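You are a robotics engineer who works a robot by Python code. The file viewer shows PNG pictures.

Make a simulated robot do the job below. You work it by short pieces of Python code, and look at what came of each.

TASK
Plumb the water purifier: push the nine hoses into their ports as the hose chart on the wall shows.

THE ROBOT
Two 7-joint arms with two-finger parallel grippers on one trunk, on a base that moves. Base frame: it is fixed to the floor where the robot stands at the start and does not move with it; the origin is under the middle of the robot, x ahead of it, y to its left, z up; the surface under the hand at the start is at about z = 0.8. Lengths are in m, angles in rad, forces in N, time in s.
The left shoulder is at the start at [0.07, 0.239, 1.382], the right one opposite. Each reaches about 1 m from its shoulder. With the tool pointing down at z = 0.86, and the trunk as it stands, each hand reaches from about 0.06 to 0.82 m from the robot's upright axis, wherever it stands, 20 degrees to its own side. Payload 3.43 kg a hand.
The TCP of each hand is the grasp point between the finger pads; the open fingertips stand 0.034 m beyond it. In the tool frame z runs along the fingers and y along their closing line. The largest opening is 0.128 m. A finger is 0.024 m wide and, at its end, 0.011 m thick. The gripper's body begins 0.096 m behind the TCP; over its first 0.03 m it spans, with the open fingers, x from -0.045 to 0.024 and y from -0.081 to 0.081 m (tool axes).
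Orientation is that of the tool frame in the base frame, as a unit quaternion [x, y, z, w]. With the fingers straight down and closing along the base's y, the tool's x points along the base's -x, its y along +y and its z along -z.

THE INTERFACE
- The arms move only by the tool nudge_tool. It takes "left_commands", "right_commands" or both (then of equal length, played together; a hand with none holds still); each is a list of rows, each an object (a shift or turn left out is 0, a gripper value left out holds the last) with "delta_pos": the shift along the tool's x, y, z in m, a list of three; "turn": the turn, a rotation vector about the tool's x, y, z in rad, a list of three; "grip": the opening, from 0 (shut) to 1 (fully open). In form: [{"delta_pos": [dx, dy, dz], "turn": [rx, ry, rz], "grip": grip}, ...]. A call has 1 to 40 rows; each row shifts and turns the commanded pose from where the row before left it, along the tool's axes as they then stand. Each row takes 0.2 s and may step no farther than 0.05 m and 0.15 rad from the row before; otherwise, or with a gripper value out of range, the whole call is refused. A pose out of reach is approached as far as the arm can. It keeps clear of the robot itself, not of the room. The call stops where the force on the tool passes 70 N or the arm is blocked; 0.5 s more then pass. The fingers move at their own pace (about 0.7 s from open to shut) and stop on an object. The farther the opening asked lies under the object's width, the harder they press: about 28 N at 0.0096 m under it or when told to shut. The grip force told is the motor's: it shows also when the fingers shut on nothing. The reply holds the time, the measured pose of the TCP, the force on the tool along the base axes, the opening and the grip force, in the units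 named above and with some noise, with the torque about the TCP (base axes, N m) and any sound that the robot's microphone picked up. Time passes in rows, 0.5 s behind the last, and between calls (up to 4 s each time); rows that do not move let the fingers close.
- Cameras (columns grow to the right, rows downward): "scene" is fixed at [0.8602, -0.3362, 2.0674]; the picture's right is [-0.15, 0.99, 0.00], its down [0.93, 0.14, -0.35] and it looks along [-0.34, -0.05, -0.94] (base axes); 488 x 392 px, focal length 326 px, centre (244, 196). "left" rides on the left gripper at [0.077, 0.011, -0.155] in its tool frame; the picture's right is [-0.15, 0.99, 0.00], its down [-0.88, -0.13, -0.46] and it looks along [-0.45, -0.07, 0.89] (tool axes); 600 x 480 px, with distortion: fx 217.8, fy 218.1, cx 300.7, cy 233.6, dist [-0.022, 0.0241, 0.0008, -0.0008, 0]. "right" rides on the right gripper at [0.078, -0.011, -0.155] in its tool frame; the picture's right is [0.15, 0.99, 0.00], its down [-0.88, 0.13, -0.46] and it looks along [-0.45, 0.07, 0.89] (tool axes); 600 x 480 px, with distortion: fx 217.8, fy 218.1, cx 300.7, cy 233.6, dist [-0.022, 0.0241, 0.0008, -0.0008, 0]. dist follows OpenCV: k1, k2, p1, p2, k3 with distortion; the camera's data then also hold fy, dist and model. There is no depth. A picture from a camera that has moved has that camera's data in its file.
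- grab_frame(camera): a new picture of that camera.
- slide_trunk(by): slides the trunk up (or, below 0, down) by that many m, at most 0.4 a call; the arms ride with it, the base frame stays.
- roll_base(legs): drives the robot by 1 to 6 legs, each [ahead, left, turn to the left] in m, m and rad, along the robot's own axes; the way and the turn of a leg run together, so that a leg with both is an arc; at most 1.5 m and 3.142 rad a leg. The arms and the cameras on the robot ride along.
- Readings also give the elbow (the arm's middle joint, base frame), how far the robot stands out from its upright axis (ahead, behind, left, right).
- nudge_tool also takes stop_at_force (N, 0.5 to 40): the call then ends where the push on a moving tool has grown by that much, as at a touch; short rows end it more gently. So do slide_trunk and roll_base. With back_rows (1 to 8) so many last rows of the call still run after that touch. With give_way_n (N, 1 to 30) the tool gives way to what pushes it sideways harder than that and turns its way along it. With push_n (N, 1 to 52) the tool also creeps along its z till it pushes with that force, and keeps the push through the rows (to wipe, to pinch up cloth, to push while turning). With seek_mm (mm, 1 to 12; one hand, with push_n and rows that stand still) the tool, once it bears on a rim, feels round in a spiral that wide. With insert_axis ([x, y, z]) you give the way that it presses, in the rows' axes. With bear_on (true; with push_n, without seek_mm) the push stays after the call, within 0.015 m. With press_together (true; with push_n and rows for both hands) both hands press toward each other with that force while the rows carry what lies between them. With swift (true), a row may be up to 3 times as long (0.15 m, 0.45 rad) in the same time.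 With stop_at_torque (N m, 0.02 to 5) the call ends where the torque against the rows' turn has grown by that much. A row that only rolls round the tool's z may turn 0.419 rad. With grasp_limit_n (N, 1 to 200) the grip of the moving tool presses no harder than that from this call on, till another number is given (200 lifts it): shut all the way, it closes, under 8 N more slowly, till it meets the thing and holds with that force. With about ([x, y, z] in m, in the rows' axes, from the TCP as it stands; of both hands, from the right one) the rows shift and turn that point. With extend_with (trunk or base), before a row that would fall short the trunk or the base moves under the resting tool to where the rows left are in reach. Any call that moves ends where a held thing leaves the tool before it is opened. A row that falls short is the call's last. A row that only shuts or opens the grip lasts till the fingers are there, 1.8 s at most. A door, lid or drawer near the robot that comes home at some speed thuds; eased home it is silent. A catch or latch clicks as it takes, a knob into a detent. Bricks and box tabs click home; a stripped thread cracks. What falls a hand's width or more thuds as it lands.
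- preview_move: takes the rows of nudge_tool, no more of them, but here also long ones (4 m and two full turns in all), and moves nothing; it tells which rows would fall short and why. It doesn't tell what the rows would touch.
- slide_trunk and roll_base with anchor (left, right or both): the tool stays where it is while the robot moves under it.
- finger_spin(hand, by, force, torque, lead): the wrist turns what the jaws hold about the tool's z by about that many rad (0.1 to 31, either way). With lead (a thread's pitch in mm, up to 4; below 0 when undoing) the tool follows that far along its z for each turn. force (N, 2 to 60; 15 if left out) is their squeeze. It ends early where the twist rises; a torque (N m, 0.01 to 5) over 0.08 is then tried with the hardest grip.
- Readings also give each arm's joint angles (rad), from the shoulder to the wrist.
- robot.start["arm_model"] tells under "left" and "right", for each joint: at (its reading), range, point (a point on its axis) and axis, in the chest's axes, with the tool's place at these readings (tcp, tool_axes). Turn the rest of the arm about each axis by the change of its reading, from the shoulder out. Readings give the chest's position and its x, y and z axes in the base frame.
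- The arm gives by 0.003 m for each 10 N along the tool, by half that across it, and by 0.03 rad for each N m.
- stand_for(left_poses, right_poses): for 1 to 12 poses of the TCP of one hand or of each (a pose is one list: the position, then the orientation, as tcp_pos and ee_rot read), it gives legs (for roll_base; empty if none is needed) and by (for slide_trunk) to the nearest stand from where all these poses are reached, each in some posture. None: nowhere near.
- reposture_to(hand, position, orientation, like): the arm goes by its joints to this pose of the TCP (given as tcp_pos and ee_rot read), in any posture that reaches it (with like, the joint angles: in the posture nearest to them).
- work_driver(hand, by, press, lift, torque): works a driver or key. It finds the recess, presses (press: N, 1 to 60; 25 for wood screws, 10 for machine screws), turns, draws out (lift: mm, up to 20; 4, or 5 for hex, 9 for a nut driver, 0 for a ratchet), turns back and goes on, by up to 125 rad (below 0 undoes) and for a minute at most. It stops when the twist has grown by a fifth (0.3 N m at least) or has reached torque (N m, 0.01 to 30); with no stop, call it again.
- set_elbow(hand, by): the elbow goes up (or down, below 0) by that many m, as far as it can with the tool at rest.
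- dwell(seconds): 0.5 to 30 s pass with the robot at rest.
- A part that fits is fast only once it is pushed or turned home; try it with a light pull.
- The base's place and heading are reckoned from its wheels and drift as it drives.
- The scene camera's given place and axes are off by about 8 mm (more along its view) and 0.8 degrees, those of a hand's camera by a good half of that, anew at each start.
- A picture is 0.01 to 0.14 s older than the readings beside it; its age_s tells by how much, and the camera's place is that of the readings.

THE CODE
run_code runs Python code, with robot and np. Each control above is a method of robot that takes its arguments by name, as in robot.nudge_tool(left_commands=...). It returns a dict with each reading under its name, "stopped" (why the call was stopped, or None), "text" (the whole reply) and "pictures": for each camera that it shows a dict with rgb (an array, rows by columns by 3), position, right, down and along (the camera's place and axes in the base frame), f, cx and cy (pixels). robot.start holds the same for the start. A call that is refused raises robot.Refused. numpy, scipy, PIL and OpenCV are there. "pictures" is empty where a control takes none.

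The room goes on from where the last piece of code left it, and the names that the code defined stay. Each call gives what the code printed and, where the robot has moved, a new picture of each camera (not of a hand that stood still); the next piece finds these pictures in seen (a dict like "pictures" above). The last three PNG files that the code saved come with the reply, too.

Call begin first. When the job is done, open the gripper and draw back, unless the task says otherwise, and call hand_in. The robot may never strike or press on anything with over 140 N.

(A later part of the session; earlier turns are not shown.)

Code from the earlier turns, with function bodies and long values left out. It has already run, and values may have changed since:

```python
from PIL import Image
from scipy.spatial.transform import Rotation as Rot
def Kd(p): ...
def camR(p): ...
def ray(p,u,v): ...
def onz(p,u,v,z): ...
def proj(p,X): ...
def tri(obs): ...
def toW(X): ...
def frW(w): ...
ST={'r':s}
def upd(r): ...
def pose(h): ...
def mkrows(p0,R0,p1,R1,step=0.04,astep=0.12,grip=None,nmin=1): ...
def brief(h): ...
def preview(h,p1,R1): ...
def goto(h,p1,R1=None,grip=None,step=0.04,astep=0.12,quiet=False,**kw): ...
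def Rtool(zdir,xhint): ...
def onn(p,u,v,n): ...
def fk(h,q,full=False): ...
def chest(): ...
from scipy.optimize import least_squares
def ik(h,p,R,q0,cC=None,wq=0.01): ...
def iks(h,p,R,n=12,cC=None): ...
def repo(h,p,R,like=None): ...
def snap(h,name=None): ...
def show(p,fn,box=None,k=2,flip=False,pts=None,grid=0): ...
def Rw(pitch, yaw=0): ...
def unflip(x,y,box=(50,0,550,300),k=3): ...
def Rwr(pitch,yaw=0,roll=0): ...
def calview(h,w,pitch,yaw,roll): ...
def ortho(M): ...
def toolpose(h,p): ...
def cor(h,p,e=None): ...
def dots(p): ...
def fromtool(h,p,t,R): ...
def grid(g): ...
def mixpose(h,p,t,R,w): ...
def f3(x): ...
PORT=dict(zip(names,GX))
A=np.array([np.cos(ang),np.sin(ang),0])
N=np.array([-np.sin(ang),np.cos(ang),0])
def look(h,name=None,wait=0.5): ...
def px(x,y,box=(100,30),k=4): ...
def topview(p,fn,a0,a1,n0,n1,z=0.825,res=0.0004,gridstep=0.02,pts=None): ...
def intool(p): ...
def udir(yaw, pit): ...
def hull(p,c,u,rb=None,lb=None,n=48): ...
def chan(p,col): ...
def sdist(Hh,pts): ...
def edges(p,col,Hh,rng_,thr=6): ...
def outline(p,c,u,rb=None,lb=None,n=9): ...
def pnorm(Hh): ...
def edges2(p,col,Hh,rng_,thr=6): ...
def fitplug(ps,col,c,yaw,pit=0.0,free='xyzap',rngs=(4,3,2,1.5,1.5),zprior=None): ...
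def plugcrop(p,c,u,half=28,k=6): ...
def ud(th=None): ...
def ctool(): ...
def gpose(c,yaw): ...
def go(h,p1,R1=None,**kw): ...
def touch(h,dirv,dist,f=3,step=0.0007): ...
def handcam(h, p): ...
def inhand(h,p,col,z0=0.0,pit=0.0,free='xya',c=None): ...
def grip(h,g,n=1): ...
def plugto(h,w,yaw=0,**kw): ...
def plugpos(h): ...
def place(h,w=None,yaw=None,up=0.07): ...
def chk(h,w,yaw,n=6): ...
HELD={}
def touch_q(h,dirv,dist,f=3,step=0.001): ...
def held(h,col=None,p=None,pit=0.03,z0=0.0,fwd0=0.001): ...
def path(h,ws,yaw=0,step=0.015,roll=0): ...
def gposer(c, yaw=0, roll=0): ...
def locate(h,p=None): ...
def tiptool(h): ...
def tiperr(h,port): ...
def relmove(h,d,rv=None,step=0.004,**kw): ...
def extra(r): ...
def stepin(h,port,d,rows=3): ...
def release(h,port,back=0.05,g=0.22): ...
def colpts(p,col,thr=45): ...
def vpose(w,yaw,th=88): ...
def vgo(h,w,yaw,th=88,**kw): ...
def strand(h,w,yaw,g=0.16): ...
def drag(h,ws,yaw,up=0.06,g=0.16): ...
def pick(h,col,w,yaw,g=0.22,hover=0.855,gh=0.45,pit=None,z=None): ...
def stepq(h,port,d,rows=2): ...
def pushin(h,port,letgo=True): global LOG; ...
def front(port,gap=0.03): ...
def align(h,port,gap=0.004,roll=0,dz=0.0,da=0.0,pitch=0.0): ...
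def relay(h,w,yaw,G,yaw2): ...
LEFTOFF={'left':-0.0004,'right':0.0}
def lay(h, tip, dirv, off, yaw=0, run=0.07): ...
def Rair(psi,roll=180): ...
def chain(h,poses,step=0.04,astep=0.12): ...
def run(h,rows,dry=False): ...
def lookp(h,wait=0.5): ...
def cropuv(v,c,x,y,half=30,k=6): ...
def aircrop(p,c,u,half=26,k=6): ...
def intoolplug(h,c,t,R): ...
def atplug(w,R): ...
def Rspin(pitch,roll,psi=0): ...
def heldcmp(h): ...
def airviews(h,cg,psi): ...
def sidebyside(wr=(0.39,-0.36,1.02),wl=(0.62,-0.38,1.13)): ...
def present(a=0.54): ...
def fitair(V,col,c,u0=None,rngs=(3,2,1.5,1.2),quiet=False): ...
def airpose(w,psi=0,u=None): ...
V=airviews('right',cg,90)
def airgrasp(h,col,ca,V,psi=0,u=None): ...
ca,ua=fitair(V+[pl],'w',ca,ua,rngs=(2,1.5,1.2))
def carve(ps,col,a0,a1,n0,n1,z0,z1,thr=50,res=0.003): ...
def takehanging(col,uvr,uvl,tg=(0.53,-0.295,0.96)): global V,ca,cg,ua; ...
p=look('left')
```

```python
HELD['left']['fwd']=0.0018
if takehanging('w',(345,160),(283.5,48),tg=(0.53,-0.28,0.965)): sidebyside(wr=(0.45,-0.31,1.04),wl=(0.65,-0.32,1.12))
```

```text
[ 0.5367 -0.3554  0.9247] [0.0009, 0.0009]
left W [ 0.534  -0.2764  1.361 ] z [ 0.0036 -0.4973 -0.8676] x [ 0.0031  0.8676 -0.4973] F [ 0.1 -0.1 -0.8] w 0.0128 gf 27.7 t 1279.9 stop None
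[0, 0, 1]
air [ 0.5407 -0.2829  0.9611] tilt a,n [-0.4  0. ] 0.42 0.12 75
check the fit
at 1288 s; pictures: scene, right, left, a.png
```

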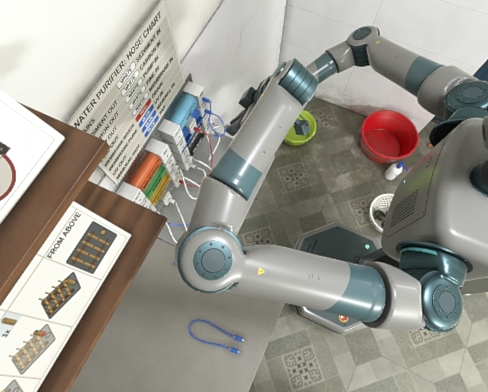

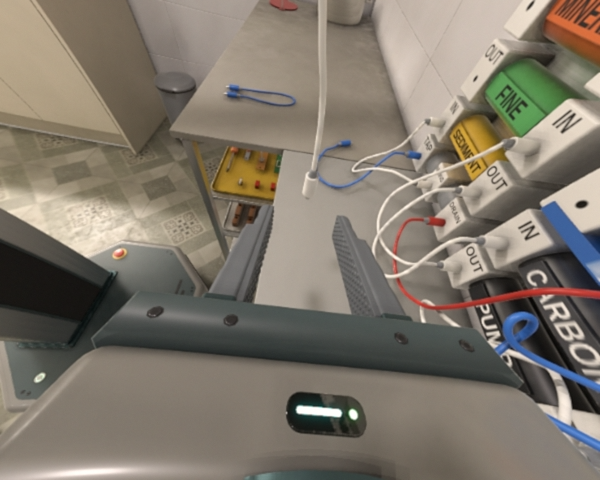

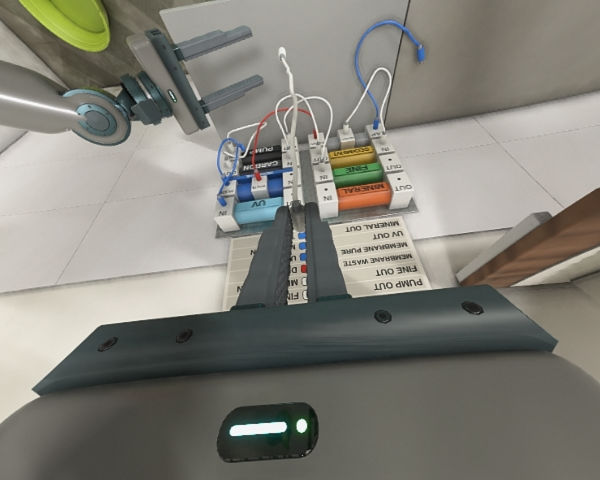

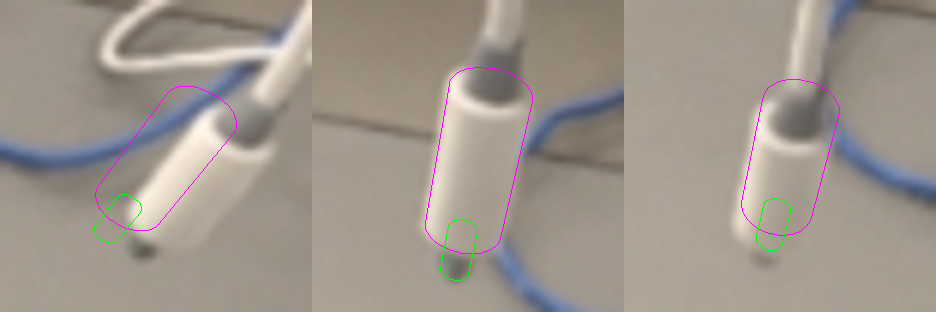

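```python
X_,e=tri([(v,*cropuv(v,toW(ca),*xy,26)) for v,xy in zip(V,[(203,183),(167,166),(158,178)])]);print(toW(X_),e)
V=V+[lookp('left')];ca,ua=fitair(V,'w',X_)
Image.fromarray(np.hstack([aircrop(v,ca,ua) for v in V])).save('a.png')
if np.linalg.norm(ca-X_)<0.003 and airgrasp('right','w',ca,V,85,ua): sidebyside(wr=(0.45,-0.31,1.04),wl=(0.65,-0.32,1.12))
```

```text
[ 0.5253 -0.2815  0.9709] [0.0002, 0.0007, 0.0007]
air [ 0.5267 -0.2818  0.9706] tilt a,n [ 0.5 -1.1] 0.02 0.2 131
air [ 0.527  -0.2819  0.9702] tilt a,n [ 2.7 -1.3] 0.02 0.26 166
{'fwd': -1.3, 'up': 2.3, 'left': 0.4} 2
{'fwd': 1.0, 'up': 1.4, 'left': -0.3} 0
air [ 0.5272 -0.282   0.9701] tilt a,n [ 3.  -1.2] -0.03 0.24 183
lean in hand -0.5
right W [ 0.499  -0.2798  0.9871] z [ 0.8837 -0.0863 -0.46  ] x [ 0.4598 -0.0231  0.8877] F [-1.   0.8 -0.7] w 0.0126 gf 27.9 t 1293.4 stop None
{'fwd': 1.1, 'up': np.float64(1.1)}
left W [ 0.6508 -0.3028  1.1492] z [-0.001  -0.5053 -0.8629] x [ 0.0036  0.8629 -0.5053] F [ 0.1 -0.5  0.2] w 0.0128 gf 28.3 t 1298.7 stop None
right W [ 0.4504 -0.2952  1.0689] z [-0.0092 -0.4992 -0.8664] x [-0.0032  0.8665 -0.4992] F [-1.1  0.3 -0.2] w 0.0126 gf 28.0 t 1304.6 stop None
at 1305 s; pictures: scene, right, left, a.png, pick.png, b.png
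```

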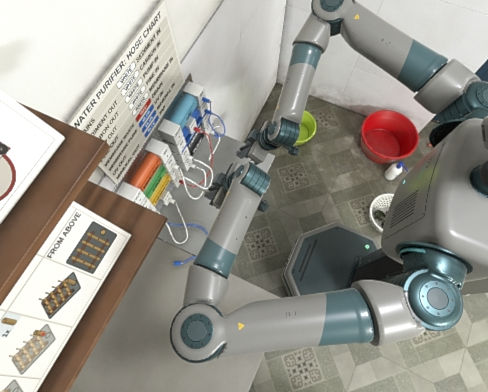

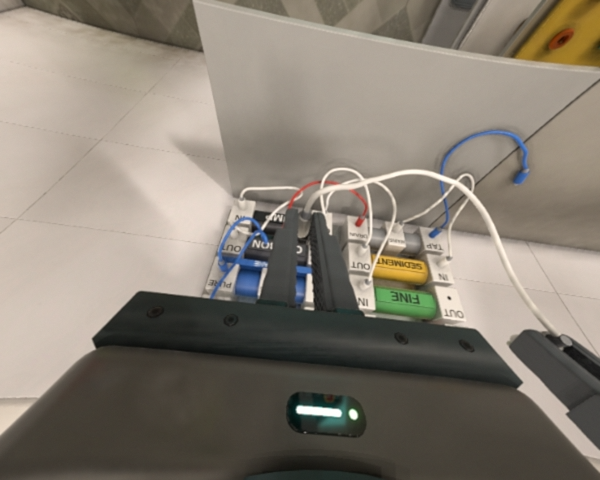

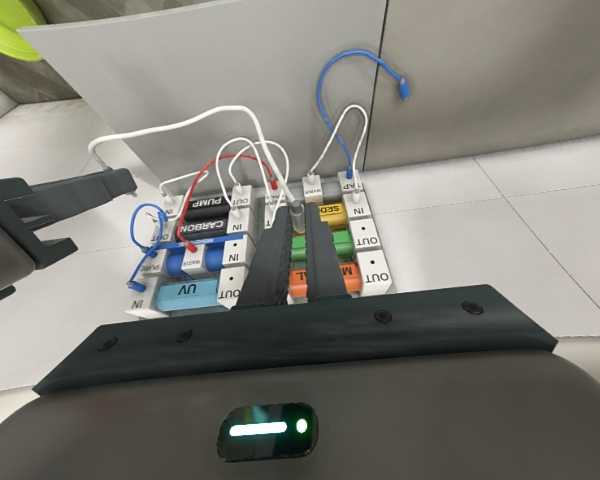

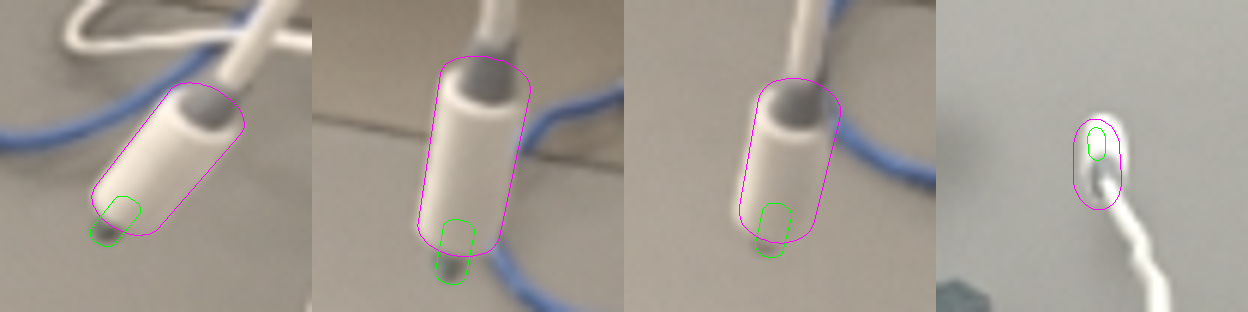

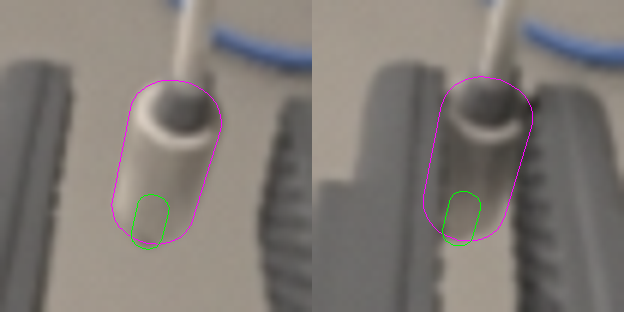

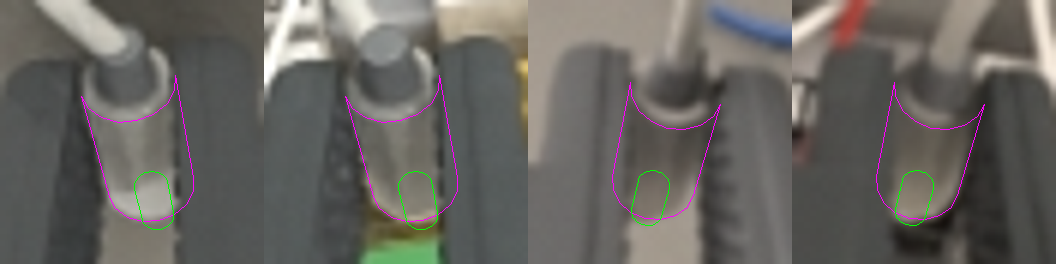

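```python
path('left',[[0.71,-0.36,1.06,0,-5]],step=0.02)
path('right',[[0.50,-0.37,1.045],[0.504,-0.44,1.03],front('MEM_IN')],step=0.015)
align('right','MEM_IN');ok=pushin('right','MEM_IN');print(ok)
if ok: path('right',[[0.50,-0.39,1.14],[0.28,-0.28,1.15]],step=0.025)
show(V[3],'a.png',(440,150,600,330),5,grid=20)
```

```text
left W [ 0.7046 -0.3434  1.0899] z [ 0.0748 -0.4983 -0.8638] x [ 0.0416  0.867  -0.4965] F [ 0.5 -0.2  0.6] w 0.0128 gf 27.9 t 1306.7 stop None
right W [ 0.5041 -0.4449  1.0458] z [ 0.0036 -0.5023 -0.8647] x [-0.0043  0.8647 -0.5023] F [ 0.6  0.8 -0.6] w 0.0126 gf 27.5 t 1309.8 stop None
  align [([0.5, 29.7, 0.6], 2), ([-0.5, 5.0, 0.1], 1)]
  first touch [ 0.4 -1.8  0.7] [-0.3  1.8 -0.5] []
  push [(np.float64(-2.1), [-1.0, 3.0, 1.0]), (np.float64(-2.0), [-1.0, 6.0, 0.0]), (np.float64(-2.3), [-1.0, 8.0, 1.0]), (np.float64(-4.0), [-2.0, 12.0, 1.0]), (np.float64(-6.1), [-2.0, 9.0, 2.0]), (np.float64(-7.5), [-2.0, 9.0, 2.0], ['heard: snap']), (np.float64(-8.2), [-2.0, 11.0, 1.0]), (np.float64(-7.0), [-4.0, 13.0, 2.0]), (np.float64(-7.5), [-3.0, 17.0, 2.0])]
  pull [(np.float64(-7.5), [-1.0, -1.0, 0.0]), (np.float64(-7.6), [1.0, -4.0, -1.0])] True
  again [(np.float64(-7.6), [0.0, -2.0, 2.0]), (np.float64(-7.6), [-0.0, 3.0, 1.0]), (np.float64(-7.2), [-1.0, 8.0, 2.0])]
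True
right W [ 0.2789 -0.2632  1.181 ] z [-0.0014 -0.5015 -0.8651] x [-0.0027  0.8651 -0.5015] F [-0.9 -0.6 -0.5] w 0.0276 gf 0.1 t 1335.1 stop None
at 1335 s; pictures: scene, right, left, a.png
```

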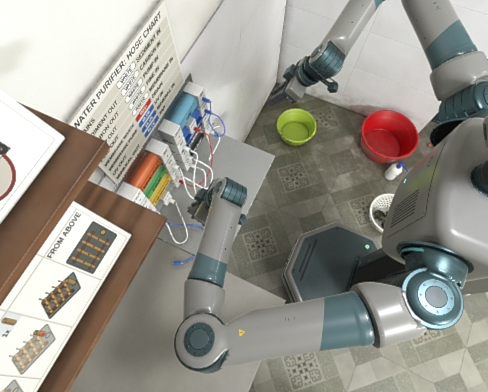

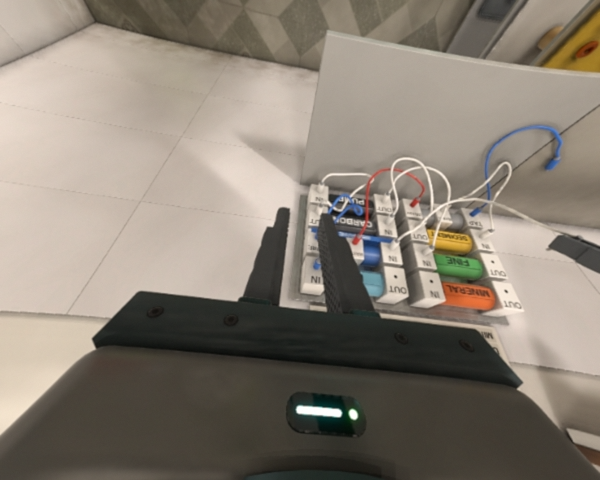

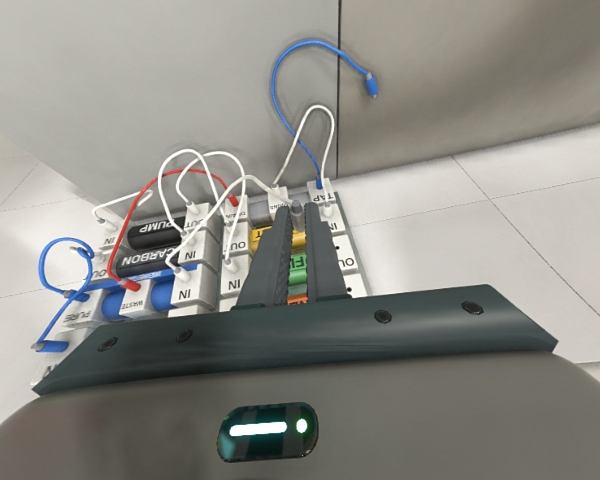

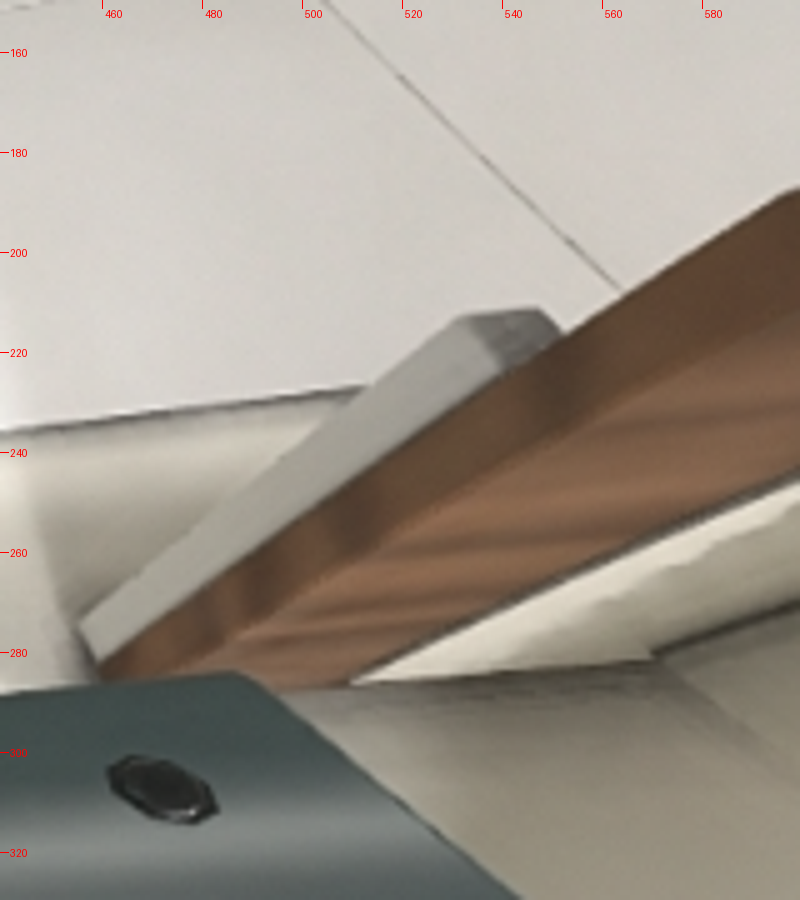

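```python
ps_=V[3]
for uv in [(455.5,274),(459,283)]: print(toW(onn(ps_,*uv,-0.575)))
def ona(p,u,v,a):
    o,r=ray(p,u,v);return toW(o+r*(a-o@A)/(r@A))
a0=toW(onn(ps_,459,283,-0.575))[0]
for uv in [(596,188),(532,213)]: print(ona(ps_,*uv,a0))
def shelfdist(q,h='left',box=((0.80,-0.6,1.29),(2,-0.33,1.345))):
    c,C=chest();T,Rt,pts,_=fk(h,q,True);P=toW(pts@C.T+c);Tw=toW(C@T+c);lo,hi=np.array(box)
    out=[]
    for a,b in((P[3],P[5]),(P[5],Tw)):
        S=a+(b-a)*np.linspace(0,1,30)[:,None];out.append(np.linalg.norm(S-np.clip(S,lo,hi),axis=1).min())
    return np.round(out,3),P[3].round(2),P[5].round(2)
q0=np.array(ST['r']['left_joint angles']);print(q0,shelfdist(q0))
def iknear(h,p,R,q0):
    c,C=chest();pl=C.T@(p-c);Rl=C.T@R
    def f(q):
        T,Rt=fk(h,q);return np.r_[(T-pl)*10,Rot.from_matrix(Rl.T@Rt).as_rotvec()*3,0.02*(q-q0)]
    return least_squares(f,q0).x
for port in('FINE_OUT','MIN_OUT'):
    for roll in (0,-15,-25,-35):
        q=iknear('left',*gposer(PORT[port]+N*0.013,0,roll),q0);print(port,roll,q.round(2),shelfdist(q))
```

```text
[ 0.8104 -0.575   1.3053]
[ 0.8086 -0.575   1.3237]
[ 0.8086 -0.322   1.3234]
[ 0.8086 -0.3785  1.3074]
[ 1.501  0.691 -1.733  2.032  0.888 -1.395  1.419] (array([0.139, 0.141]), array([ 1.  , -0.12,  1.35]), array([ 0.69, -0.22,  1.3 ]))
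FINE_OUT 0 [ 1.42  0.63 -1.69  1.48  1.01 -1.04  1.03] (array([0.027, 0.061]), array([ 0.98, -0.13,  1.33]), array([ 0.75, -0.37,  1.25]))
FINE_OUT -15 [ 1.47  0.51 -1.79  1.46  0.9  -1.23  1.07] (array([0.045, 0.116]), array([ 0.94, -0.15,  1.34]), array([ 0.69, -0.37,  1.24]))
FINE_OUT -25 [ 1.48  0.43 -1.86  1.42  0.85 -1.35  1.08] (array([0.063, 0.157]), array([ 0.91, -0.17,  1.34]), array([ 0.66, -0.37,  1.23]))
FINE_OUT -35 [ 1.48  0.34 -1.93  1.37  0.81 -1.46  1.07] (array([0.079, 0.194]), array([ 0.87, -0.18,  1.34]), array([ 0.62, -0.37,  1.21]))
MIN_OUT 0 [ 1.51  0.65 -1.64  1.53  1.09 -1.14  0.99] (array([0.007, 0.046]), array([ 0.99, -0.13,  1.36]), array([ 0.75, -0.37,  1.32]))
MIN_OUT -15 [ 1.56  0.54 -1.75  1.51  0.98 -1.32  1.03] (array([0.041, 0.097]), array([ 0.95, -0.15,  1.37]), array([ 0.69, -0.37,  1.31]))
MIN_OUT -25 [ 1.58  0.46 -1.82  1.48  0.92 -1.43  1.03] (array([0.059, 0.127]), array([ 0.92, -0.17,  1.38]), array([ 0.66, -0.37,  1.3 ]))
MIN_OUT -35 [ 1.58  0.37 -1.89  1.44  0.88 -1.53  1.02] (array([0.075, 0.154]), array([ 0.88, -0.18,  1.38]), array([ 0.62, -0.37,  1.28]))
at 1335 s; pictures: none, as the robot has not moved
```

```python
SB=((0.805,-0.6,1.30),(2,-0.32,1.345))
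path('left',[[0.70,-0.37,1.04,0,-20]],step=0.02)
r=upd(robot.set_elbow(hand='left',by=-0.18));brief('left');print(extra(r),r['left_joint angles'],shelfdist(np.array(r['left_joint angles']),box=SB))
def nextdist(w,roll):
    q0=np.array(ST['r']['left_joint angles']);q=iknear('left',*gposer(frW(w),0,roll),q0);d=shelfdist(q,box=SB);print('  now',shelfdist(q0,box=SB)[0],'next',q.round(2),d);return d[0].min()
nextdist(front('FINE_OUT',-0.009),-20);nextdist(front('MIN_OUT',-0.009),-30)
```

```text
left W [ 0.691  -0.3525  1.0671] z [ 0.3012 -0.5017 -0.8109] x [ 0.174   0.8651 -0.4705] F [ 0.1  0.  -0.6] w 0.0128 gf 27.7 t 1337.1 stop None
left W [ 0.6911 -0.3524  1.0668] z [ 0.3012 -0.5017 -0.8109] x [ 0.174   0.8651 -0.4705] F [ 0.1 -0.5  0.5] w 0.0128 gf 27.8 t 1338.8 stop None
[] [0.974, 0.468, -1.11, 1.936, 0.449, -1.957, 0.93] (array([0.172, 0.197]), array([ 0.92, -0.1 ,  1.17]), array([ 0.62, -0.23,  1.26]))
  now [0.172 0.197] next [ 1.06  0.43 -1.09  1.44  0.47 -1.59  0.7 ] (array([0.1  , 0.145]), array([ 0.91, -0.12,  1.2 ]), array([ 0.67, -0.37,  1.24]))
  now [0.172 0.197] next [ 1.17  0.39 -1.16  1.46  0.43 -1.78  0.65] (array([0.083, 0.151]), array([ 0.89, -0.15,  1.24]), array([ 0.64, -0.37,  1.29]))
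at 1339 s; pictures: scene, left
```

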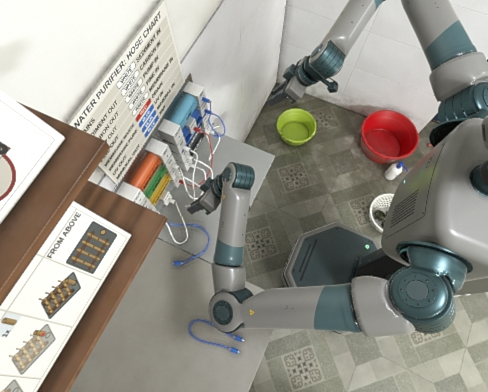

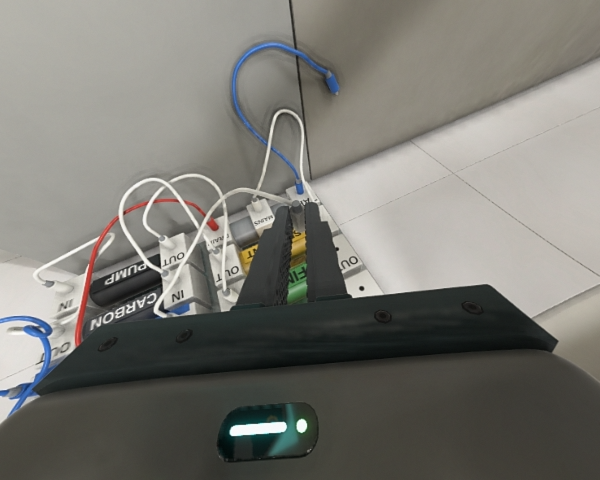

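```python
path('left',[[0.74,-0.42,1.02,0,-20]],step=0.015)
if nextdist(front('FINE_OUT',-0.009),-20)>0.08:
    path('left',[front('FINE_OUT')+[0,-20]],step=0.015)
    if nextdist(front('FINE_OUT',-0.009),-20)>0.08:
        align('left','FINE_OUT',roll=-20);ok=pushin('left','FINE_OUT');print(ok,shelfdist(np.array(ST['r']['left_joint angles']),box=SB))
        if ok:
            path('left',[[0.70,-0.33,1.06,0,-10],[0.80,-0.28,0.97,10,0],[0.84,-0.37,0.92,15,0]],step=0.025);grip('left',0.9)
            p=look('left');topview(p,'a.png',0.66,0.96,-0.5,-0.27,z=0.806,res=0.0004)
```

```text
left W [ 0.7292 -0.4006  1.046 ] z [ 0.2972 -0.5018 -0.8123] x [ 0.1686  0.865  -0.4726] F [-0.4 -0.8  0.3] w 0.0128 gf 28.1 t 1340.3 stop None
  now [0.138 0.161] next [ 1.06  0.43 -1.09  1.44  0.46 -1.6   0.69] (array([0.1  , 0.145]), array([ 0.91, -0.12,  1.2 ]), array([ 0.67, -0.37,  1.24]))
left W [ 0.7442 -0.4474  1.0461] z [ 0.2934 -0.495  -0.8178] x [ 0.1686  0.8689 -0.4654] F [-0.9 -1.  -0.7] w 0.0128 gf 27.3 t 1341.6 stop None
  now [0.109 0.141] next [ 1.05  0.43 -1.08  1.45  0.46 -1.6   0.69] (array([0.1  , 0.145]), array([ 0.91, -0.12,  1.19]), array([ 0.67, -0.37,  1.24]))
  align [([-0.4, 27.0, 2.3], 0), ([-1.0, 4.3, -0.1], 0), ([-0.1, 4.4, -0.6], 0), ([-0.8, 4.1, 0.7], 0), ([0.8, 3.7, 1.4], 0)]
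  first touch [ 1.  -4.7 -0.3] [-0.2 -0.3 -0.7] []
  push [(np.float64(-4.7), [-1.0, 3.0, 1.0]), (np.float64(-4.9), [-2.0, 8.0, 0.0]), (np.float64(-4.7), [-1.0, 9.0, 2.0]), (np.float64(-6.3), [-2.0, 11.0, 1.0]), (np.float64(-8.9), [-1.0, 8.0, 1.0], ['heard: snap']), (np.float64(-9.9), [-1.0, 10.0, 2.0]), (np.float64(-10.5), [-0.0, 12.0, 1.0]), (np.float64(-10.5), [-1.0, 15.0, 2.0])]
  pull [(np.float64(-10.4), [-1.0, -1.0, -1.0]), (np.float64(-10.4), [-0.0, -3.0, 0.0])] True
  again [(np.float64(-10.4), [-0.0, -0.0, 0.0]), (np.float64(-9.9), [-0.0, 6.0, 1.0])]
True (array([0.096, 0.141]), array([ 0.92, -0.12,  1.2 ]), array([ 0.66, -0.33,  1.28]))
left W [ 0.8365 -0.3544  0.9502] z [ 0.1283 -0.4792 -0.8683] x [-0.2213  0.8396 -0.4961] F [-0.6  0.1 -0.7] w 0.0278 gf 0.2 t 1368.5 stop None
left W [ 0.8358 -0.3543  0.9502] z [ 0.126  -0.4762 -0.8703] x [-0.2222  0.8415 -0.4925] F [ 0.2  0.6 -1. ] w 0.1152 gf 0.0 t 1369.5 stop None
at 1370 s; pictures: scene, left, a.png
```

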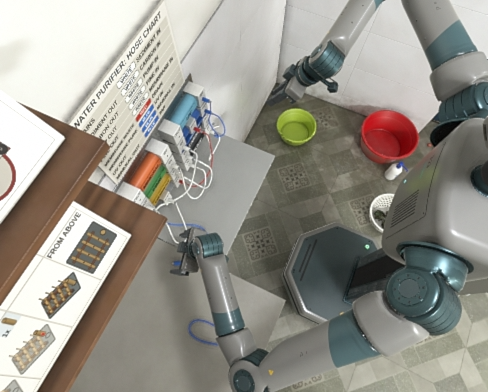

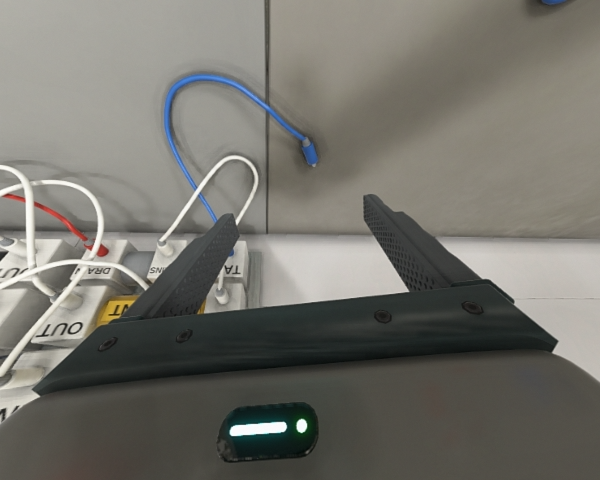

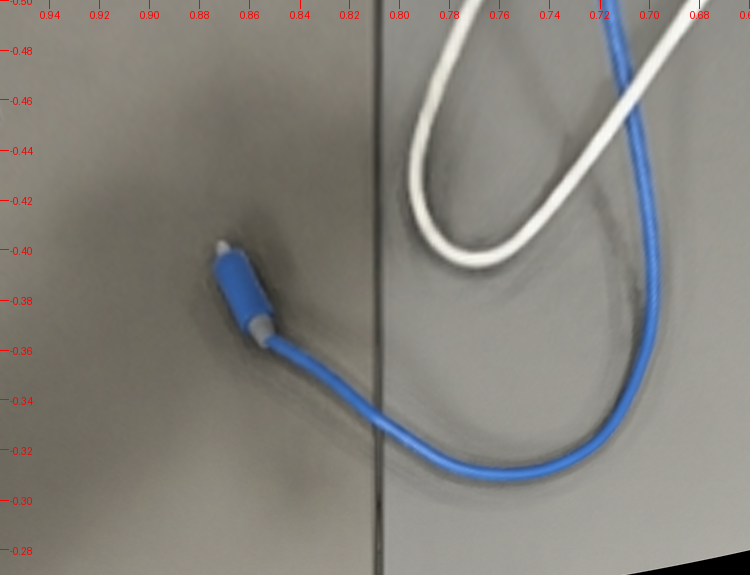

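```python
if pick('left','b',np.array([0.863,-0.385]),21):
    HELD['left']['left']=LEFTOFF['left']
    path('left',[[0.83,-0.37,0.90,10,0],[0.75,-0.36,0.98,0,-15],[0.735,-0.39,1.05,0,-28]],step=0.015)
    if nextdist(front('MIN_OUT',-0.009),-30)<0.082:
        r=upd(robot.set_elbow(hand='left',by=-0.08));print(extra(r));nextdist(front('MIN_OUT',-0.009),-30)
    print(ST['r']['left_joint angles'])
    Image.fromarray(heldcmp('left')).save('b.png')
```

```text
seen [ 0.862  -0.3816  0.8065] 26.3 0.25 50
seen [ 0.8617 -0.3809  0.8065] 26.0 0.3 48
touch z 0.8073 left -0.0 fwd 1.4 yaw -0.6 0.26 42 True
left W [ 0.8519 -0.3646  0.851 ] z [ 0.2236 -0.4503 -0.8644] x [-0.3841  0.7744 -0.5028] F [ 0.6 -0.5 -0.5] w 0.0128 gf 28.2 t 1378.6 stop None
held left -0.0 fwd 1.6 0.14 29
left W [ 0.7225 -0.3733  1.0751] z [ 0.4013 -0.5031 -0.7654] x [ 0.2398  0.8642 -0.4423] F [ 0.6 -1.1  0.3] w 0.0128 gf 27.8 t 1384.5 stop None
  now [0.152 0.178] next [ 1.18  0.4  -1.18  1.46  0.45 -1.77  0.67] (array([0.081, 0.151]), array([ 0.89, -0.15,  1.24]), array([ 0.64, -0.37,  1.29]))
['left hand out of reach, approached as far as the arm can: row 1']
  now [0.166 0.178] next [ 1.08  0.34 -0.99  1.46  0.29 -1.82  0.54] (array([0.096, 0.151]), array([ 0.87, -0.14,  1.2 ]), array([ 0.64, -0.37,  1.29]))
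[0.908, 0.433, -0.998, 1.869, 0.274, -2.012, 0.696]
at 1385 s; pictures: scene, left, pick.png, b.png
```

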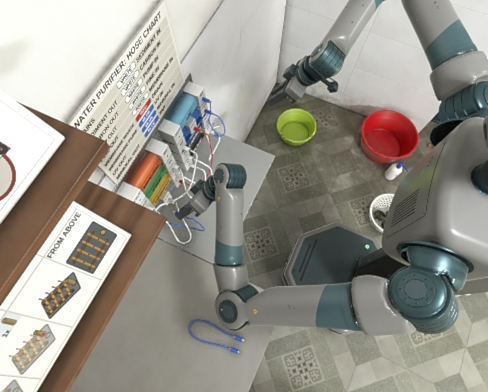

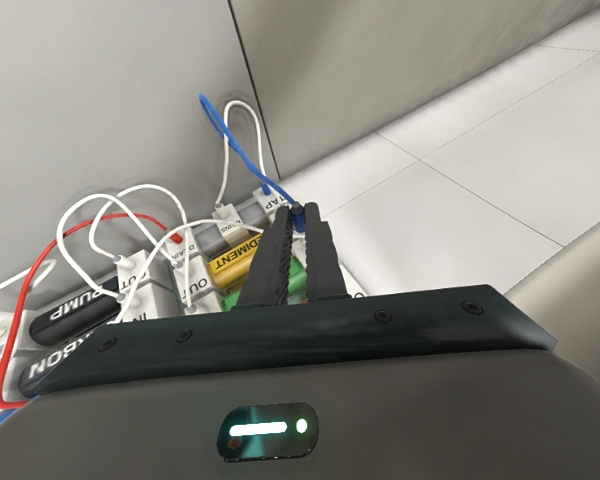

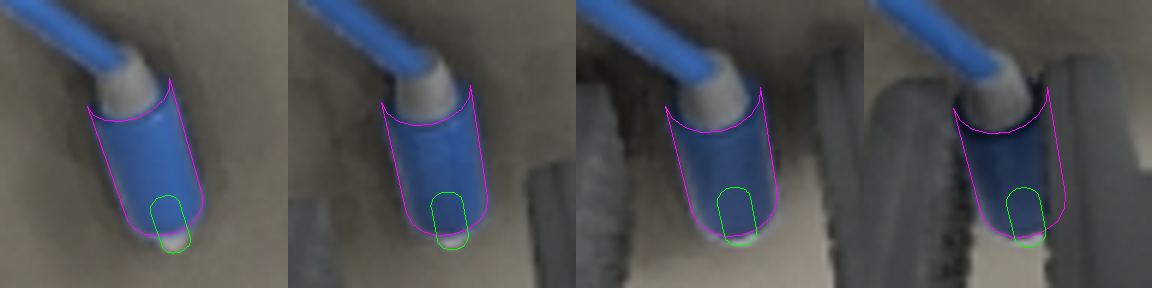

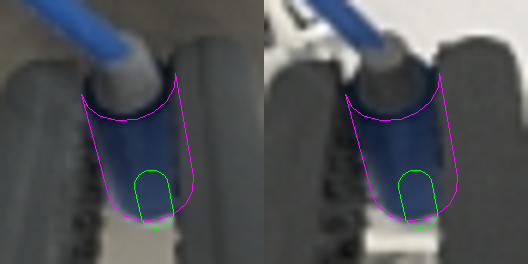

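```python
path('left',[[0.745,-0.43,1.075,0,-30]],step=0.015)
if nextdist(front('MIN_OUT',-0.009),-30)>0.08:
    path('left',[front('MIN_OUT')+[0,-30]],step=0.015)
    if nextdist(front('MIN_OUT',-0.009),-30)>0.08:
        align('left','MIN_OUT',roll=-30);ok=pushin('left','MIN_OUT');print(ok,shelfdist(np.array(ST['r']['left_joint angles']),box=SB))
        if ok:
            path('left',[[0.69,-0.33,1.13,0,-15],[0.68,-0.28,1.10,0,0]],step=0.02);grip('left',1.0)
            p=look('left');show(p,'a.png',(120,20,480,300),3,True)
```

```text
left W [ 0.7312 -0.413   1.1005] z [ 0.4286 -0.4987 -0.7534] x [ 0.2506  0.8668 -0.4312] F [-1.4  0.3 -0.4] w 0.0128 gf 27.9 t 1386.7 stop None
  now [0.133 0.16 ] next [ 1.08  0.34 -0.99  1.47  0.29 -1.82  0.53] (array([0.096, 0.151]), array([ 0.87, -0.14,  1.2 ]), array([ 0.64, -0.37,  1.29]))
left W [ 0.7397 -0.4449  1.1123] z [ 0.439  -0.4993 -0.747 ] x [ 0.2473  0.8664 -0.4339] F [-0.4 -0.2  0.6] w 0.0128 gf 27.9 t 1387.9 stop None
  now [0.111 0.148] next [ 1.07  0.34 -0.99  1.46  0.29 -1.82  0.53] (array([0.097, 0.151]), array([ 0.87, -0.14,  1.2 ]), array([ 0.64, -0.37,  1.29]))
  align [([0.3, 29.4, 1.1], 0), ([0.4, 4.3, 0.6], 0)]
  first touch [ 0.9 -2.  -0.4] [ 1.6  1.3 -0.1] []
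  push [(np.float64(-1.7), [2.0, 4.0, 0.0]), (np.float64(-1.8), [1.0, 6.0, 2.0]), (np.float64(-2.8), [2.0, 8.0, 0.0]), (np.float64(-4.2), [1.0, 11.0, 3.0]), (np.float64(-7.8), [1.0, 10.0, 2.0], ['heard: snap']), (np.float64(-8.5), [1.0, 10.0, 1.0]), (np.float64(-8.6), [1.0, 11.0, 1.0]), (np.float64(-8.2), [1.0, 16.0, 2.0])]
  pull [(np.float64(-8.8), [2.0, 3.0, 0.0]), (np.float64(-8.9), [2.0, -3.0, -1.0])] True
  again [(np.float64(-8.4), [1.0, 1.0, -0.0]), (np.float64(-8.5), [2.0, 7.0, 0.0])]
True (array([0.11 , 0.148]), array([ 0.87, -0.14,  1.21]), array([ 0.62, -0.33,  1.33]))
left W [ 0.6769 -0.2615  1.1294] z [ 0.0032 -0.5011 -0.8654] x [-0.009   0.8653 -0.5011] F [0.3 0.4 0.4] w 0.0276 gf 0.1 t 1409.5 stop None
left W [ 0.6768 -0.2612  1.1295] z [ 0.     -0.4991 -0.8665] x [-0.0098  0.8665 -0.4991] F [-0.3  0.5  0.6] w 0.1278 gf 0.0 t 1410.5 stop None
at 1411 s; pictures: scene, left, a.png
```

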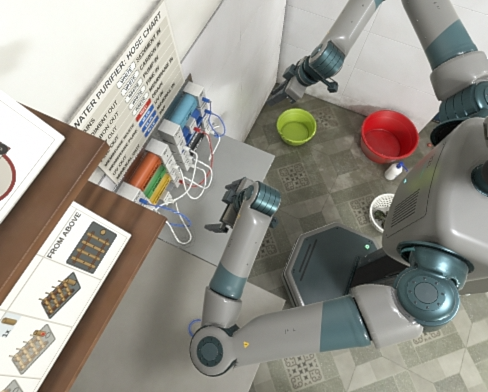

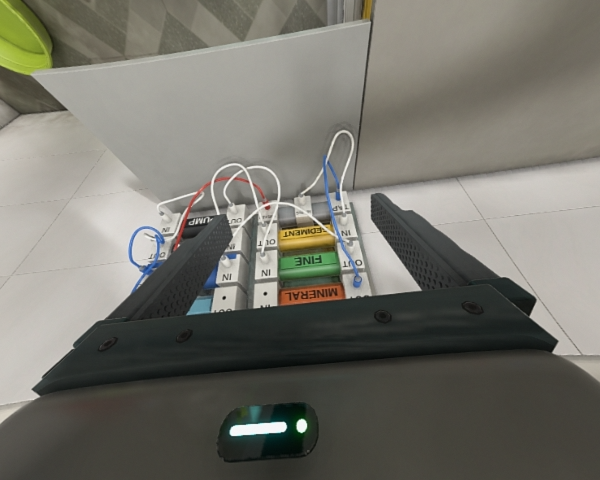

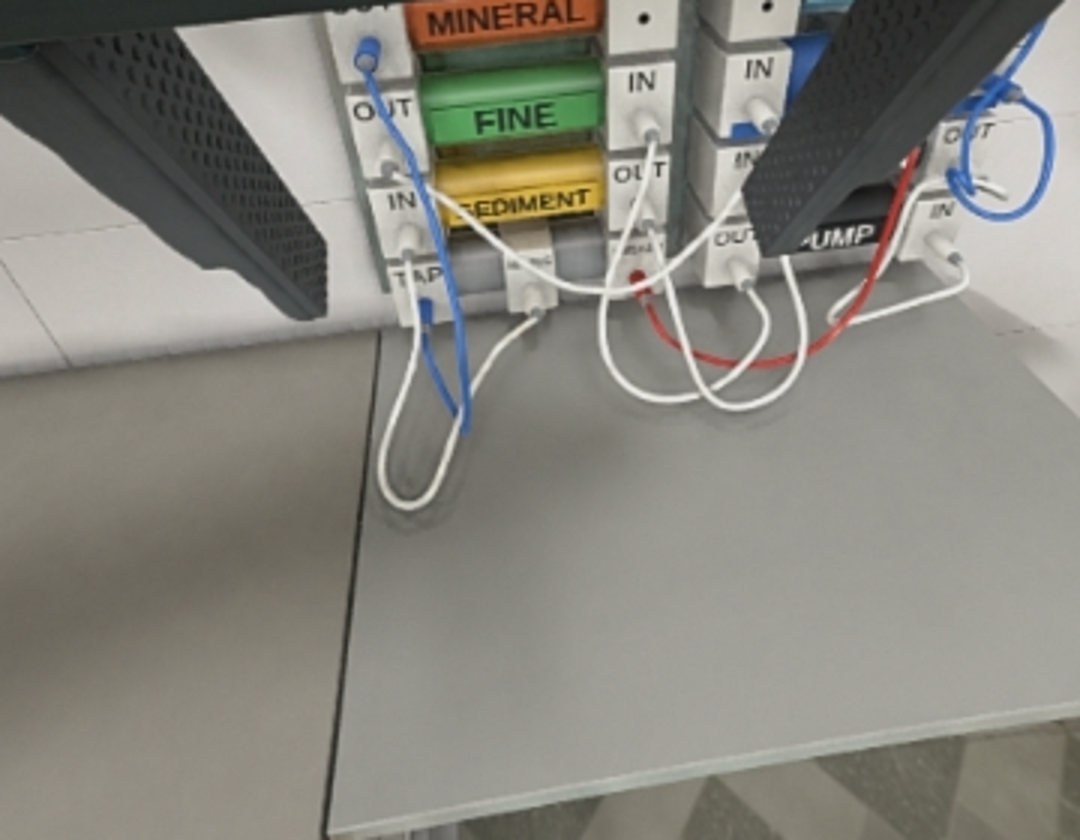

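```python
path('left',[[0.95,-0.15,0.98,-60,0]],step=0.04)
rows=chain('left',[gposer(frW([0.99,-0.10,0.94]),-120),gposer(frW([1.0,-0.06,0.90]),-179)],0.04,0.12);t=run('left',rows,True);print(t)
if 'every row' in t:
    run('left',rows)
    if pick('left','b',np.array([0.9995,-0.061]),-179):
        HELD['left']['left']=LEFTOFF['left']
        path('left',[[1.01,-0.085,0.90,-170],[1.01,-0.125,1.05,-125],[1.0,-0.16,1.24,-70]],step=0.014)
        present()
```

```text
left W [ 0.965  -0.1436  1.0089] z [-0.4372 -0.2482 -0.8644] x [ 0.7492  0.4312 -0.5027] F [-0.5 -0.4  0.2] w 0.1278 gf 0.1 t 1415.3 stop None
every row is in reach
seen [ 0.999  -0.0624  0.8065] -174.6 0.16 52
seen [ 1.     -0.0633  0.8065] -174.8 0.15 50
touch z 0.8063 left -0.4 fwd -2.1 yaw -1.0 0.13 46 True
touch z 0.8058 left 0.9 fwd 0.9 yaw 0.4 0.16 46 True
left W [ 1.0016 -0.0813  0.8508] z [-0.0364  0.5005 -0.865 ] x [ 0.0662 -0.8624 -0.5018] F [ 0.3 -0.3 -0.5] w 0.0123 gf 27.6 t 1430.2 stop None
held left -0.6 fwd 1.1 0.18 30
left W [ 1.016  -0.151   1.2692] z [-0.4723 -0.1714 -0.8646] x [ 0.8159  0.2862 -0.5025] F [-0.5  0.   0.5] w 0.0123 gf 27.9 t 1437.7 stop None
left W [ 0.5421 -0.3583  1.3194] z [ 0.002  -0.5001 -0.866 ] x [-0.0002  0.866  -0.5001] F [-0.3 -0.9 -0.2] w 0.0123 gf 27.6 t 1446.6 stop None
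at 1454 s; pictures: scene, right, left, pick.png
```

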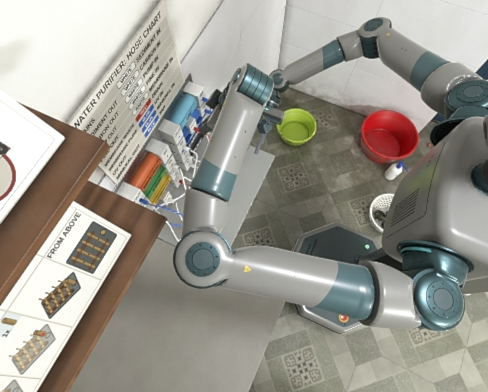

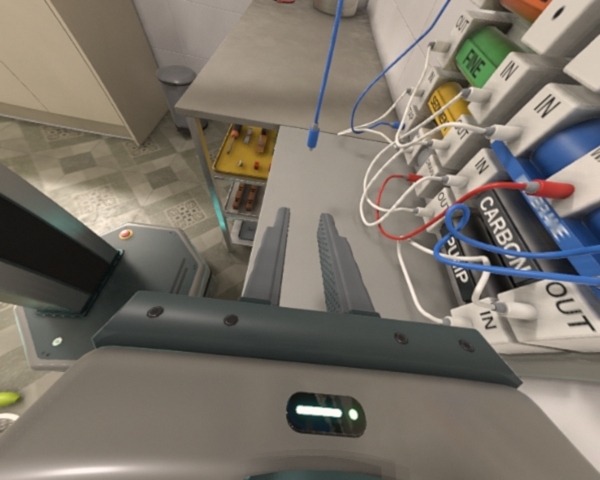

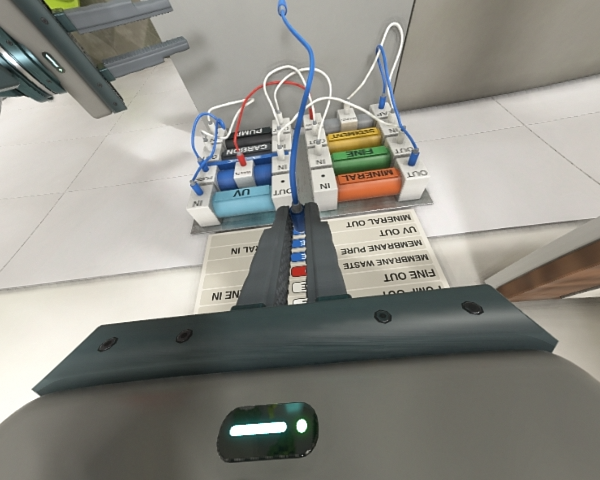

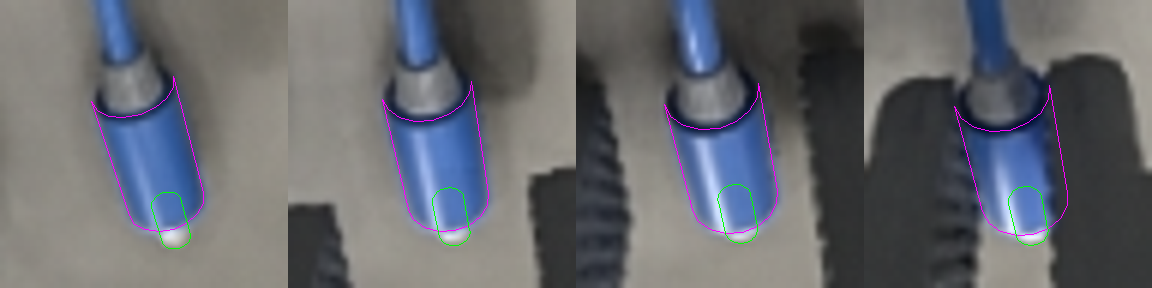

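```python
if takehanging('b',(312.5,139),(282,7),tg=(0.535,-0.29,0.96)): sidebyside(wr=(0.45,-0.31,1.07),wl=(0.65,-0.30,1.13))
```

```text
[ 0.5479 -0.3044  0.9449] [0.0004, 0.0004]
left W [ 0.5278 -0.3407  1.3349] z [ 0.0022 -0.4971 -0.8677] x [ 0.0086  0.8677 -0.4971] F [-0.  -0.5 -0.4] w 0.0123 gf 27.8 t 1455.2 stop None
[0, 0, 0]
air [ 0.5332 -0.292   0.9636] tilt a,n [ 1.1 -1. ] -0.27 0.18 155
air [ 0.5333 -0.292   0.9638] tilt a,n [ 1. -1.] -0.27 0.2 196
{'fwd': -0.1, 'up': 1.0, 'left': 0.2} 0
air [ 0.5331 -0.292   0.9638] tilt a,n [-0.7 -0.8] -0.27 0.22 231
lean in hand 1.9
right W [ 0.5046 -0.2884  0.9811] z [ 0.8697 -0.0813 -0.4868] x [ 0.4861 -0.0288  0.8734] F [-0.6 -0.2  0.7] w 0.0127 gf 28.2 t 1467.1 stop None
{'fwd': -0.1, 'up': np.float64(2.0)}
left W [ 0.6519 -0.2835  1.1582] z [-0.0041 -0.5045 -0.8634] x [-0.0018  0.8634 -0.5045] F [0.3 0.2 0.2] w 0.0123 gf 27.8 t 1472.4 stop None
right W [ 0.4506 -0.2925  1.1   ] z [-0.0025 -0.4979 -0.8672] x [ 0.0044  0.8672 -0.4979] F [-0.5  0.3 -0.3] w 0.0127 gf 28.3 t 1478.4 stop None
at 1478 s; pictures: scene, right, left, a.png, pick.png, b.png
```

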